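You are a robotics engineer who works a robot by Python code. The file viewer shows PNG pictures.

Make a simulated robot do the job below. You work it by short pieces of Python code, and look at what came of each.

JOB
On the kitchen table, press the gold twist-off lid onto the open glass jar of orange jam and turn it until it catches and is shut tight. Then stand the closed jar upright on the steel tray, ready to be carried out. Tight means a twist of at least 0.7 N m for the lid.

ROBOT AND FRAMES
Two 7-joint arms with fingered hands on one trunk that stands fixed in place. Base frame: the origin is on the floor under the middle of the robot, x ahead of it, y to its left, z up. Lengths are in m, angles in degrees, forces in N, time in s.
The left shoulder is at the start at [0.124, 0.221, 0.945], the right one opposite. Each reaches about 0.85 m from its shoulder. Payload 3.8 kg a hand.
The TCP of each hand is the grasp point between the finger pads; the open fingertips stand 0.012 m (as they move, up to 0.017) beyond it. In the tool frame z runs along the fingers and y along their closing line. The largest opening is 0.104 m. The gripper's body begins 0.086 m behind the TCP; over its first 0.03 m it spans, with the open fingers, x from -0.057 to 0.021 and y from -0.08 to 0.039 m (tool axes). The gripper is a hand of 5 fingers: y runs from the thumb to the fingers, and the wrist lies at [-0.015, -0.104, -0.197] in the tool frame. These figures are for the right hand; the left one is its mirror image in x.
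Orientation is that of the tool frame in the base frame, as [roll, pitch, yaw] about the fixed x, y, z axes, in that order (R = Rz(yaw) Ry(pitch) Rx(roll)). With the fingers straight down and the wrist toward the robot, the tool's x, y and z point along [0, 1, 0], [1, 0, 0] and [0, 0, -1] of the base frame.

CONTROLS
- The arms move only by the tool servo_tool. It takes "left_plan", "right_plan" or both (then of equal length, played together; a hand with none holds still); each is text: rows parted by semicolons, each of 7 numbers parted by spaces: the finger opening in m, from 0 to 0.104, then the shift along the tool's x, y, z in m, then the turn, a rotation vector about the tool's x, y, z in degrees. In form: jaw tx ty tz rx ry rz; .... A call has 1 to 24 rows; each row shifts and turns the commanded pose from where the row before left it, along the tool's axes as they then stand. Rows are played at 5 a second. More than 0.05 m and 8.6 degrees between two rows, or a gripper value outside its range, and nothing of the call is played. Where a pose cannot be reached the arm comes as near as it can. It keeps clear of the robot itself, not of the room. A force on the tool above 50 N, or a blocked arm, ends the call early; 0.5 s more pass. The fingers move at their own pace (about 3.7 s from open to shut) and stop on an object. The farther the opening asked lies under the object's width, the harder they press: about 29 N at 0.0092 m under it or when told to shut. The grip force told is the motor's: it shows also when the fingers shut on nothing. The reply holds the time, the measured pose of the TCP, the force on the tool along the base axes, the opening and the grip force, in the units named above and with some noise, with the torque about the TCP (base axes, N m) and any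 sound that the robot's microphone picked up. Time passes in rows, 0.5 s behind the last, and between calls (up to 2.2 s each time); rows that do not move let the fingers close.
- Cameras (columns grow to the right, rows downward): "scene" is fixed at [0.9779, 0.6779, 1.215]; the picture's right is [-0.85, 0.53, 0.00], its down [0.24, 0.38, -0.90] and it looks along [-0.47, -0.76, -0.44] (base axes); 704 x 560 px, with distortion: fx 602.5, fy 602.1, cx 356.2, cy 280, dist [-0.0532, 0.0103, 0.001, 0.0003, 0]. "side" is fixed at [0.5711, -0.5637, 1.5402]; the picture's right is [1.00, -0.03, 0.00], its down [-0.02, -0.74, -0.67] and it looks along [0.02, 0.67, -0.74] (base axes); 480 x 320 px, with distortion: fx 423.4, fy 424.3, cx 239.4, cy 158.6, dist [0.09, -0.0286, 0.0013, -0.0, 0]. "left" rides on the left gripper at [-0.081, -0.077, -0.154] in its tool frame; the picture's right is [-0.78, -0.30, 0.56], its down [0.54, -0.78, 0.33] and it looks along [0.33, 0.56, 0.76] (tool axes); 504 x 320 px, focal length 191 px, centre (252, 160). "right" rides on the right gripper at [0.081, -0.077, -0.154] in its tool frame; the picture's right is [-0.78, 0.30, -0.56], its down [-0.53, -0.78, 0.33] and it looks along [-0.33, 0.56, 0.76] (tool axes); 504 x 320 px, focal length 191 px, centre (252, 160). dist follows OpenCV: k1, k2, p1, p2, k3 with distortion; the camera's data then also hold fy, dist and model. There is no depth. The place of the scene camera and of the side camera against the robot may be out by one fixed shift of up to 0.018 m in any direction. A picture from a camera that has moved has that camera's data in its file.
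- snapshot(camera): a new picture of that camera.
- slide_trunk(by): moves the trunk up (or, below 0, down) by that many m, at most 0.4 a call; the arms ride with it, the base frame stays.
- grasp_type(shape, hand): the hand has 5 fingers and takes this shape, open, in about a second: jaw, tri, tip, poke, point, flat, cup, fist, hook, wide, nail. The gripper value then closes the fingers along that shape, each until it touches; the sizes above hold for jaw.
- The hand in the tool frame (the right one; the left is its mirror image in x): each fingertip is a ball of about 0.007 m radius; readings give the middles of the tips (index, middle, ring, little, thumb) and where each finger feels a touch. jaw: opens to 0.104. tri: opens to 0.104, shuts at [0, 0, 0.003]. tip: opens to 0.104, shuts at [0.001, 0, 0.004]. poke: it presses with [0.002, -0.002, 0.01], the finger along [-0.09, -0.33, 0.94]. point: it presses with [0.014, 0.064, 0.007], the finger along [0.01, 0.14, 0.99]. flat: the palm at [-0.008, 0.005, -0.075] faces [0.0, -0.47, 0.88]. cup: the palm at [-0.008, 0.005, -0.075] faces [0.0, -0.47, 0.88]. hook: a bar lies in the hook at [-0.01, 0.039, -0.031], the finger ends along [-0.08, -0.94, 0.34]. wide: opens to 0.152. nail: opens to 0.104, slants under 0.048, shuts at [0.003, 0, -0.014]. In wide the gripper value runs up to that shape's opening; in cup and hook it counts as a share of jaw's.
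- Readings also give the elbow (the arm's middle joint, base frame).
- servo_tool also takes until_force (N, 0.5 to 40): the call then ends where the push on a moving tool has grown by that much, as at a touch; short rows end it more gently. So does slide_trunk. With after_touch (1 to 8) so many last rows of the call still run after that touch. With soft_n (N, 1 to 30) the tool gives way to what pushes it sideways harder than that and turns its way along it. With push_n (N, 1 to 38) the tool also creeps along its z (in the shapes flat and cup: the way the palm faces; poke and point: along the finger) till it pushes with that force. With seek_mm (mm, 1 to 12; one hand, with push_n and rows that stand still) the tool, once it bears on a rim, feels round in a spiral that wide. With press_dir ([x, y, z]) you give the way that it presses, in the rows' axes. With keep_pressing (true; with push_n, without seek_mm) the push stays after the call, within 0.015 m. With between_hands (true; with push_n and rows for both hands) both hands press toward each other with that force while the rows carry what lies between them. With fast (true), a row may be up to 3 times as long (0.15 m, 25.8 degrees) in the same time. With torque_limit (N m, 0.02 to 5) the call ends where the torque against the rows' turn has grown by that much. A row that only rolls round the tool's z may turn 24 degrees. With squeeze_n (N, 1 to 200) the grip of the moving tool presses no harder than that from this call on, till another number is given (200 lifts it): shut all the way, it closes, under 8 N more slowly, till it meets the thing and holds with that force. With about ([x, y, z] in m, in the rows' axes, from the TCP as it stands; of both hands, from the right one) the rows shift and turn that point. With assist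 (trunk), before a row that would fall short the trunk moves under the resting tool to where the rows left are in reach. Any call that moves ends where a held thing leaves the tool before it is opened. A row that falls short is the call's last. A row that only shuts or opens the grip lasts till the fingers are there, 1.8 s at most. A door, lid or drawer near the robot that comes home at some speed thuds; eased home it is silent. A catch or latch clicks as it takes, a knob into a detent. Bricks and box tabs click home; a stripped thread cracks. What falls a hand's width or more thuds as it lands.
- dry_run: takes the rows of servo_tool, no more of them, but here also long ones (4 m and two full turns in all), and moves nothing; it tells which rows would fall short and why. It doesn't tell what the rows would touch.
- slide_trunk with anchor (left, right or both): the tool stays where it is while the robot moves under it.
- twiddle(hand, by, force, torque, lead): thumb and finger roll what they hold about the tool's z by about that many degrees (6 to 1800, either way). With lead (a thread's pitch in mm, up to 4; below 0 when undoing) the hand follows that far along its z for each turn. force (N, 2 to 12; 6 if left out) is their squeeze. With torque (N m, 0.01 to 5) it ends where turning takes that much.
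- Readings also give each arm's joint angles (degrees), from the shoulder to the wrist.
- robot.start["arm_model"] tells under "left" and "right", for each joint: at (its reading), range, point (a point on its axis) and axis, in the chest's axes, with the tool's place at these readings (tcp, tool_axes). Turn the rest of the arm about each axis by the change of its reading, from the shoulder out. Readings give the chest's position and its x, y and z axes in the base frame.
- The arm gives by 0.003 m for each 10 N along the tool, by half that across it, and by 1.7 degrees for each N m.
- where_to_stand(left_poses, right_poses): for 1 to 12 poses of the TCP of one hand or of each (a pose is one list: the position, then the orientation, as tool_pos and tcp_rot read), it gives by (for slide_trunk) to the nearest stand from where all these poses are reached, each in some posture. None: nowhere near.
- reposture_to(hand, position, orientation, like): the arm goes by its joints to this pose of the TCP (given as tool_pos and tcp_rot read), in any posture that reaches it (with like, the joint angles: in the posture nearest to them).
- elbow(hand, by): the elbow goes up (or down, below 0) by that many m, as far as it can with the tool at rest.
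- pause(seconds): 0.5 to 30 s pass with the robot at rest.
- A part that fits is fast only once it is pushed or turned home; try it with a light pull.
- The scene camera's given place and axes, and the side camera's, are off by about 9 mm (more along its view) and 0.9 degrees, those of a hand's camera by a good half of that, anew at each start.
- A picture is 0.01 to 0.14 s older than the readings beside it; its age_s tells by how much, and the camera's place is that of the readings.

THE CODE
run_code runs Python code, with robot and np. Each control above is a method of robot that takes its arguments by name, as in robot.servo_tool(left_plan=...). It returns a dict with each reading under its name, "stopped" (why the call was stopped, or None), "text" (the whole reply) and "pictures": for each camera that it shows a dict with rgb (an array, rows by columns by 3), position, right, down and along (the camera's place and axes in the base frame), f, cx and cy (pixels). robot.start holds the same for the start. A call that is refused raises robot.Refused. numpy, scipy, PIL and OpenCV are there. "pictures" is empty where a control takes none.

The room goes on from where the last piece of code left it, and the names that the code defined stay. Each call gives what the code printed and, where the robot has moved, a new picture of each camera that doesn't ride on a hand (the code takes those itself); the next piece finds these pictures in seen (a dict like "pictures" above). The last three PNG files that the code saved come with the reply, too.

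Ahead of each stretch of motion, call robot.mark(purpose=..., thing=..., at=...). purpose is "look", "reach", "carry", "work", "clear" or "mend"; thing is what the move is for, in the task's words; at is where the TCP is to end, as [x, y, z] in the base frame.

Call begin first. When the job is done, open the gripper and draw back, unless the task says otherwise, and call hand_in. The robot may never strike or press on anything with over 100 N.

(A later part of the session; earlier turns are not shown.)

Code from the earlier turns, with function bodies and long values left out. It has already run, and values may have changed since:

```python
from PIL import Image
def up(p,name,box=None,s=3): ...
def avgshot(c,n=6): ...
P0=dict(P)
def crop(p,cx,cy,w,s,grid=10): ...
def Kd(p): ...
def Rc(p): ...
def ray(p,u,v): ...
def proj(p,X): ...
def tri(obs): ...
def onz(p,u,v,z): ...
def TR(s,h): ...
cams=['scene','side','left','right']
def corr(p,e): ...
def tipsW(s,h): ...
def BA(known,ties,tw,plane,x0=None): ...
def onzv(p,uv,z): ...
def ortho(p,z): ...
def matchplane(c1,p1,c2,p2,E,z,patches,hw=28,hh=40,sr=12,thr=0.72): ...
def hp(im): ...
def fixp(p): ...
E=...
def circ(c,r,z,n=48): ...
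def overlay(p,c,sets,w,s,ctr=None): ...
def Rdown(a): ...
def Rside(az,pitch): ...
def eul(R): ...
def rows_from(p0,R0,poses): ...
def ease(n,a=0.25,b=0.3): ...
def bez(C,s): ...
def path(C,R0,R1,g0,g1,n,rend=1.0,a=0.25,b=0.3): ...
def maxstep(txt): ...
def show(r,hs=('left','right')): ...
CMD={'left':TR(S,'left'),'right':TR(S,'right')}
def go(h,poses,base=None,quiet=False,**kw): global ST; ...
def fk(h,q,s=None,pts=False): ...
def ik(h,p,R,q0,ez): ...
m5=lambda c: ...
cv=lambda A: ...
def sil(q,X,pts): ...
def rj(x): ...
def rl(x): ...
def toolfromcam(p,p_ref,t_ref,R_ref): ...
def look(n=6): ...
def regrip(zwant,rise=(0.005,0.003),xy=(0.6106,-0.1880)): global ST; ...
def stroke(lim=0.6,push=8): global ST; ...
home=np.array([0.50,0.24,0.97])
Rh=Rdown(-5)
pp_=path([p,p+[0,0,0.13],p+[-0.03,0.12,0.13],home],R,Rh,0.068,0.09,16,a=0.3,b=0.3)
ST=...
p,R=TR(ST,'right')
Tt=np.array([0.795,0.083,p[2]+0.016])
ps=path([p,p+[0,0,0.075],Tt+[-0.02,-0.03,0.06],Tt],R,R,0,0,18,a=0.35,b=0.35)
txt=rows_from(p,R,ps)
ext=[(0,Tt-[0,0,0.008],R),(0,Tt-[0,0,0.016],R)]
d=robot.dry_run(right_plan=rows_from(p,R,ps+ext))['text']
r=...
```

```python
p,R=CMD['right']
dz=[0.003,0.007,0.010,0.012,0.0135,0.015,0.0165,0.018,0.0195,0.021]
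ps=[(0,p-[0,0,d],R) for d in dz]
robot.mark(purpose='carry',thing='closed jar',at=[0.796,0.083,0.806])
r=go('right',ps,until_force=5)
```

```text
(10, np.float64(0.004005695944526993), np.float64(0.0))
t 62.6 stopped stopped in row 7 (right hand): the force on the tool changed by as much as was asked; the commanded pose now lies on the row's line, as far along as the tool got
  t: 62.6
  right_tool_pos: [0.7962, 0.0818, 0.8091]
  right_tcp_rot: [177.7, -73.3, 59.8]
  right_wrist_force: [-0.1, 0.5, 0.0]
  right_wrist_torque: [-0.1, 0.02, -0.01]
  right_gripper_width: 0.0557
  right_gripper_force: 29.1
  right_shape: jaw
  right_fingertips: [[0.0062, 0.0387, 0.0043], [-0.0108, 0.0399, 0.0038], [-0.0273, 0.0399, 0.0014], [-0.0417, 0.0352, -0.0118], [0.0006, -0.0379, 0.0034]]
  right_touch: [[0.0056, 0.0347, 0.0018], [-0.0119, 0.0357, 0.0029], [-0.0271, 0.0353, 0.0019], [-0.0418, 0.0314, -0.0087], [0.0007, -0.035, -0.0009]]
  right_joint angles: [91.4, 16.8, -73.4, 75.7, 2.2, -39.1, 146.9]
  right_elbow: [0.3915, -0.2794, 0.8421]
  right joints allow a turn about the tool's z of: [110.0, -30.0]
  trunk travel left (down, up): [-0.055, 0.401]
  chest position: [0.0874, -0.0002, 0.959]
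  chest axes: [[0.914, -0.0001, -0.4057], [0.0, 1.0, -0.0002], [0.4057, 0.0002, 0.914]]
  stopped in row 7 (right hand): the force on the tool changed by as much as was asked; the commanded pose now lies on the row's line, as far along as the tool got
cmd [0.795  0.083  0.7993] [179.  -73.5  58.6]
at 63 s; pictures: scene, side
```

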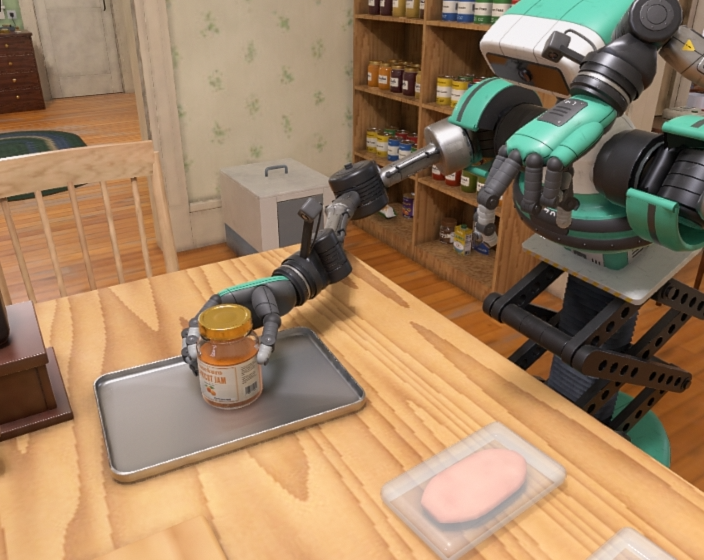

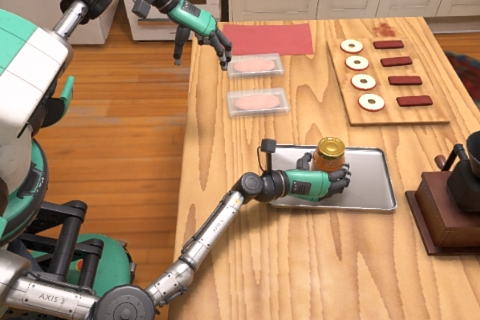

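```python
p,R=TR(ST,'right'); CMD['right']=(p,R)
end=np.array([0.66,-0.14,0.93])
ps=[(0.09,p,R)]+path([p,p-0.10*R[:,2],p-0.17*R[:,2]+[0,0,0.02],end],R,R,0.095,0.104,12,a=0.4,b=0.3)
txt=rows_from(p,R,ps); print(maxstep(txt)); d=robot.dry_run(right_plan=txt)['text']; print(d)
if d.startswith('every'):
    robot.mark(purpose='clear',thing='closed jar',at=end.tolist())
    r=go('right',ps)
    P15={c:avgshot(c,6) for c in cams}
    Jt=np.array([p[0],p[1],0]); z0=0.7545
    sets=[circ(Jt,0.0293,z0+0.106),circ(Jt,0.035,z0+0.003)]
    t=[overlay(P15['scene'],'scene',sets,160,4),overlay(P15['side'],'side',sets,80,8),overlay(P15['left'],'left',sets,128,5),overlay(P15['right'],'right',sets,128,5)]
    Image.fromarray(np.vstack([np.hstack(t[:2]),np.hstack(t[2:])])).save('a.png')
    Image.fromarray(np.abs(P15['scene']['rgb'].astype(int)-P0['scene']['rgb']).clip(0,85).astype(np.uint8)*3).save('b.png')
```

```text
(13, np.float64(0.036750174149247236), np.float64(0.0))
every row is in reach
right fingertips at the last pose, as now bent (base frame): [[0.696, -0.156, 0.933], [0.695, -0.161, 0.916], [0.691, -0.167, 0.902], [0.678, -0.179, 0.891], [0.63, -0.117, 0.927]]
(13, np.float64(0.036750174149247236), np.float64(0.0))
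t 67.6 stopped None
  t: 67.6
  right_tool_pos: [0.6616, -0.1393, 0.9265]
  right_tcp_rot: [178.0, -73.4, 59.5]
  right_wrist_force: [-0.7, 0.5, 0.1]
  right_wrist_torque: [0.01, 0.02, 0.01]
  right_gripper_width: 0.1034
  right_gripper_force: 0.0
  right_shape: jaw
  right_fingertips: [[0.0053, 0.0587, 0.0031], [-0.0116, 0.0585, 0.0036], [-0.0276, 0.059, 0.0007], [-0.0425, 0.0575, -0.0197], [0.0, -0.0595, 0.0025]]
  right_joint angles: [95.7, 69.8, -65.5, 123.8, 32.2, -39.8, 137.1]
  right_elbow: [0.25, -0.4842, 0.9172]
  right joints allow a turn about the tool's z of: [140.0, -360.0]
  trunk travel left (down, up): [-0.055, 0.401]
  chest position: [0.0876, -0.0004, 0.9586]
  chest axes: [[0.9137, 0.0, -0.4063], [0.0, 1.0, 0.0], [0.4063, 0.0, 0.9137]]
cmd [ 0.66 -0.14  0.93] [177.7 -73.3  59.8]
at 68 s; pictures: scene, side, a.png, b.png
```

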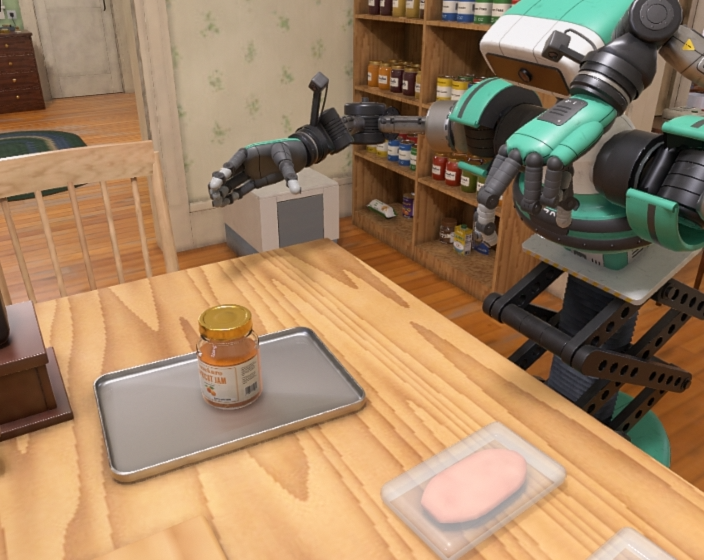

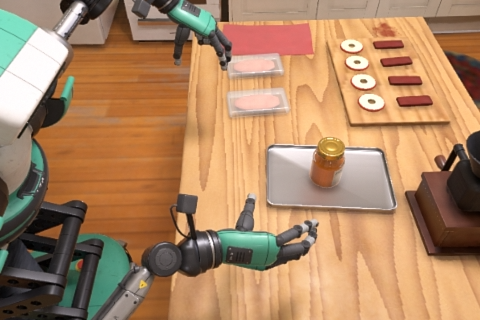

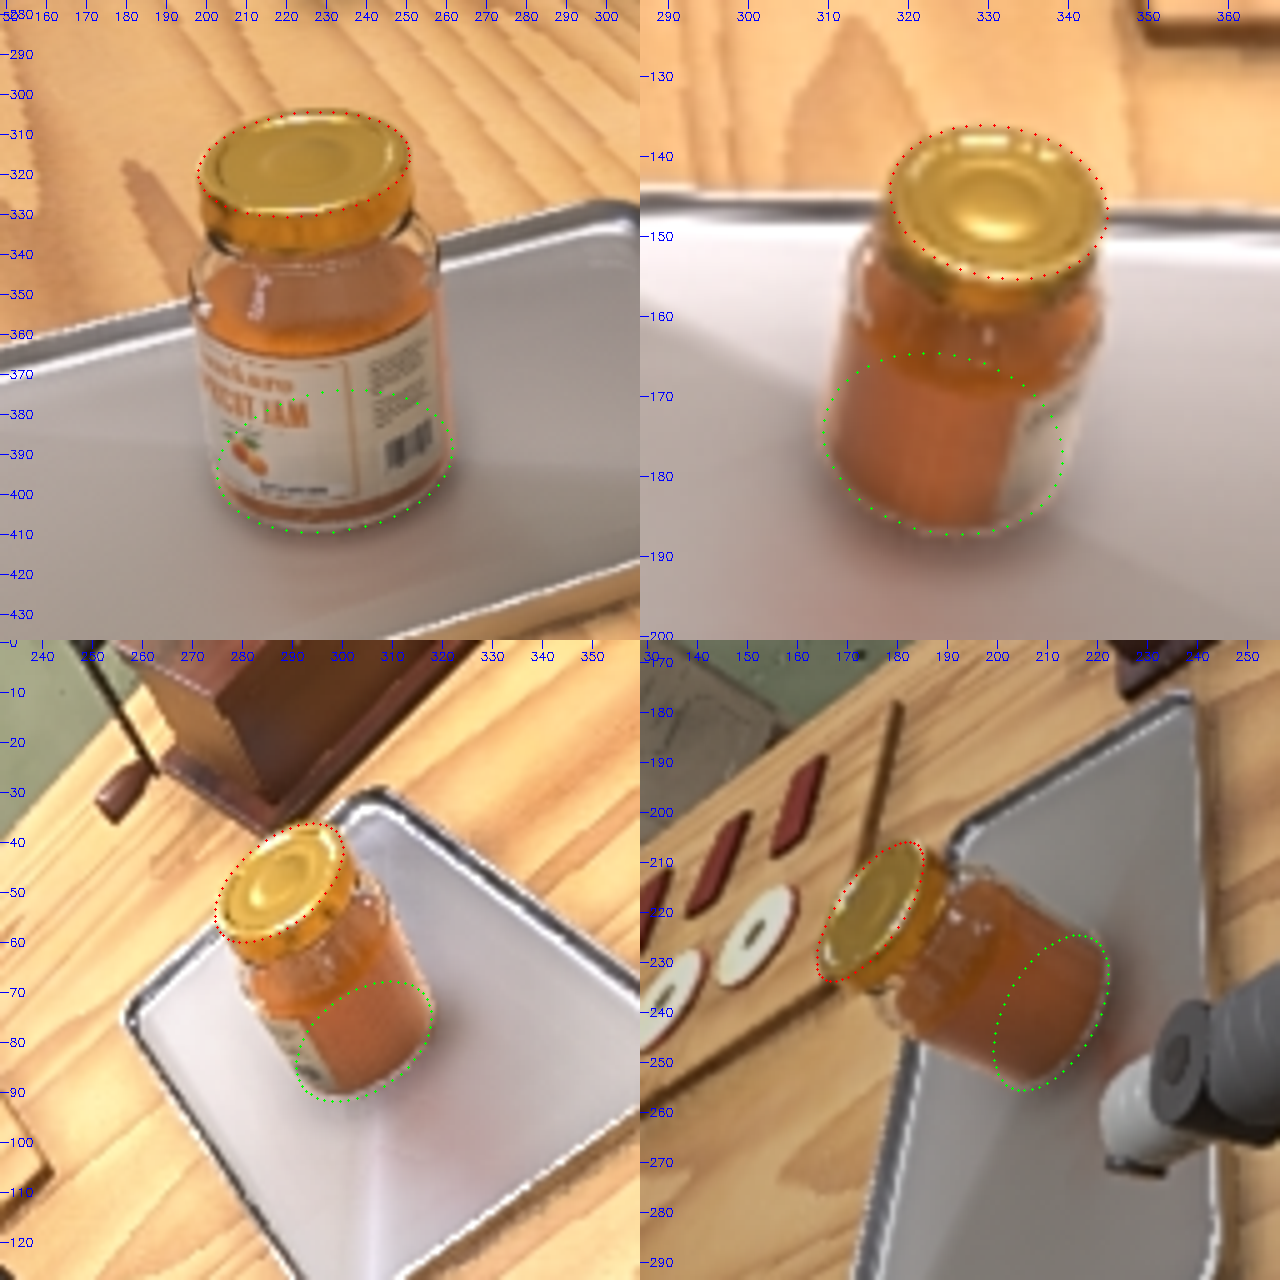

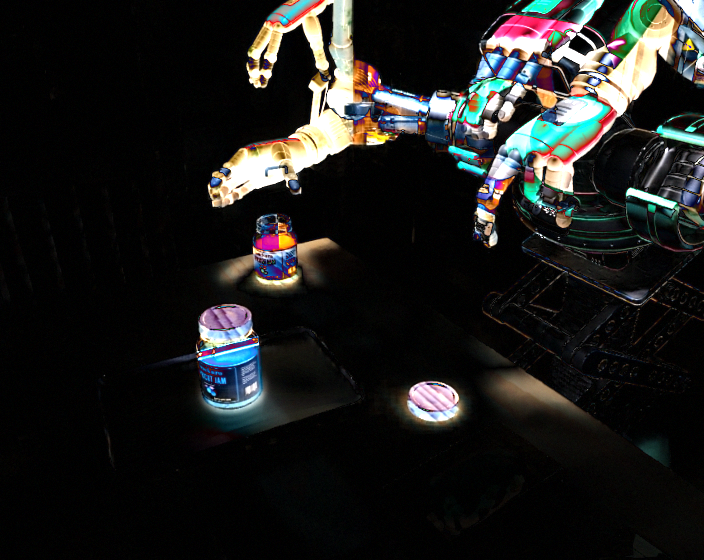

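Request:
hand_in()

```text
Handed in.
```

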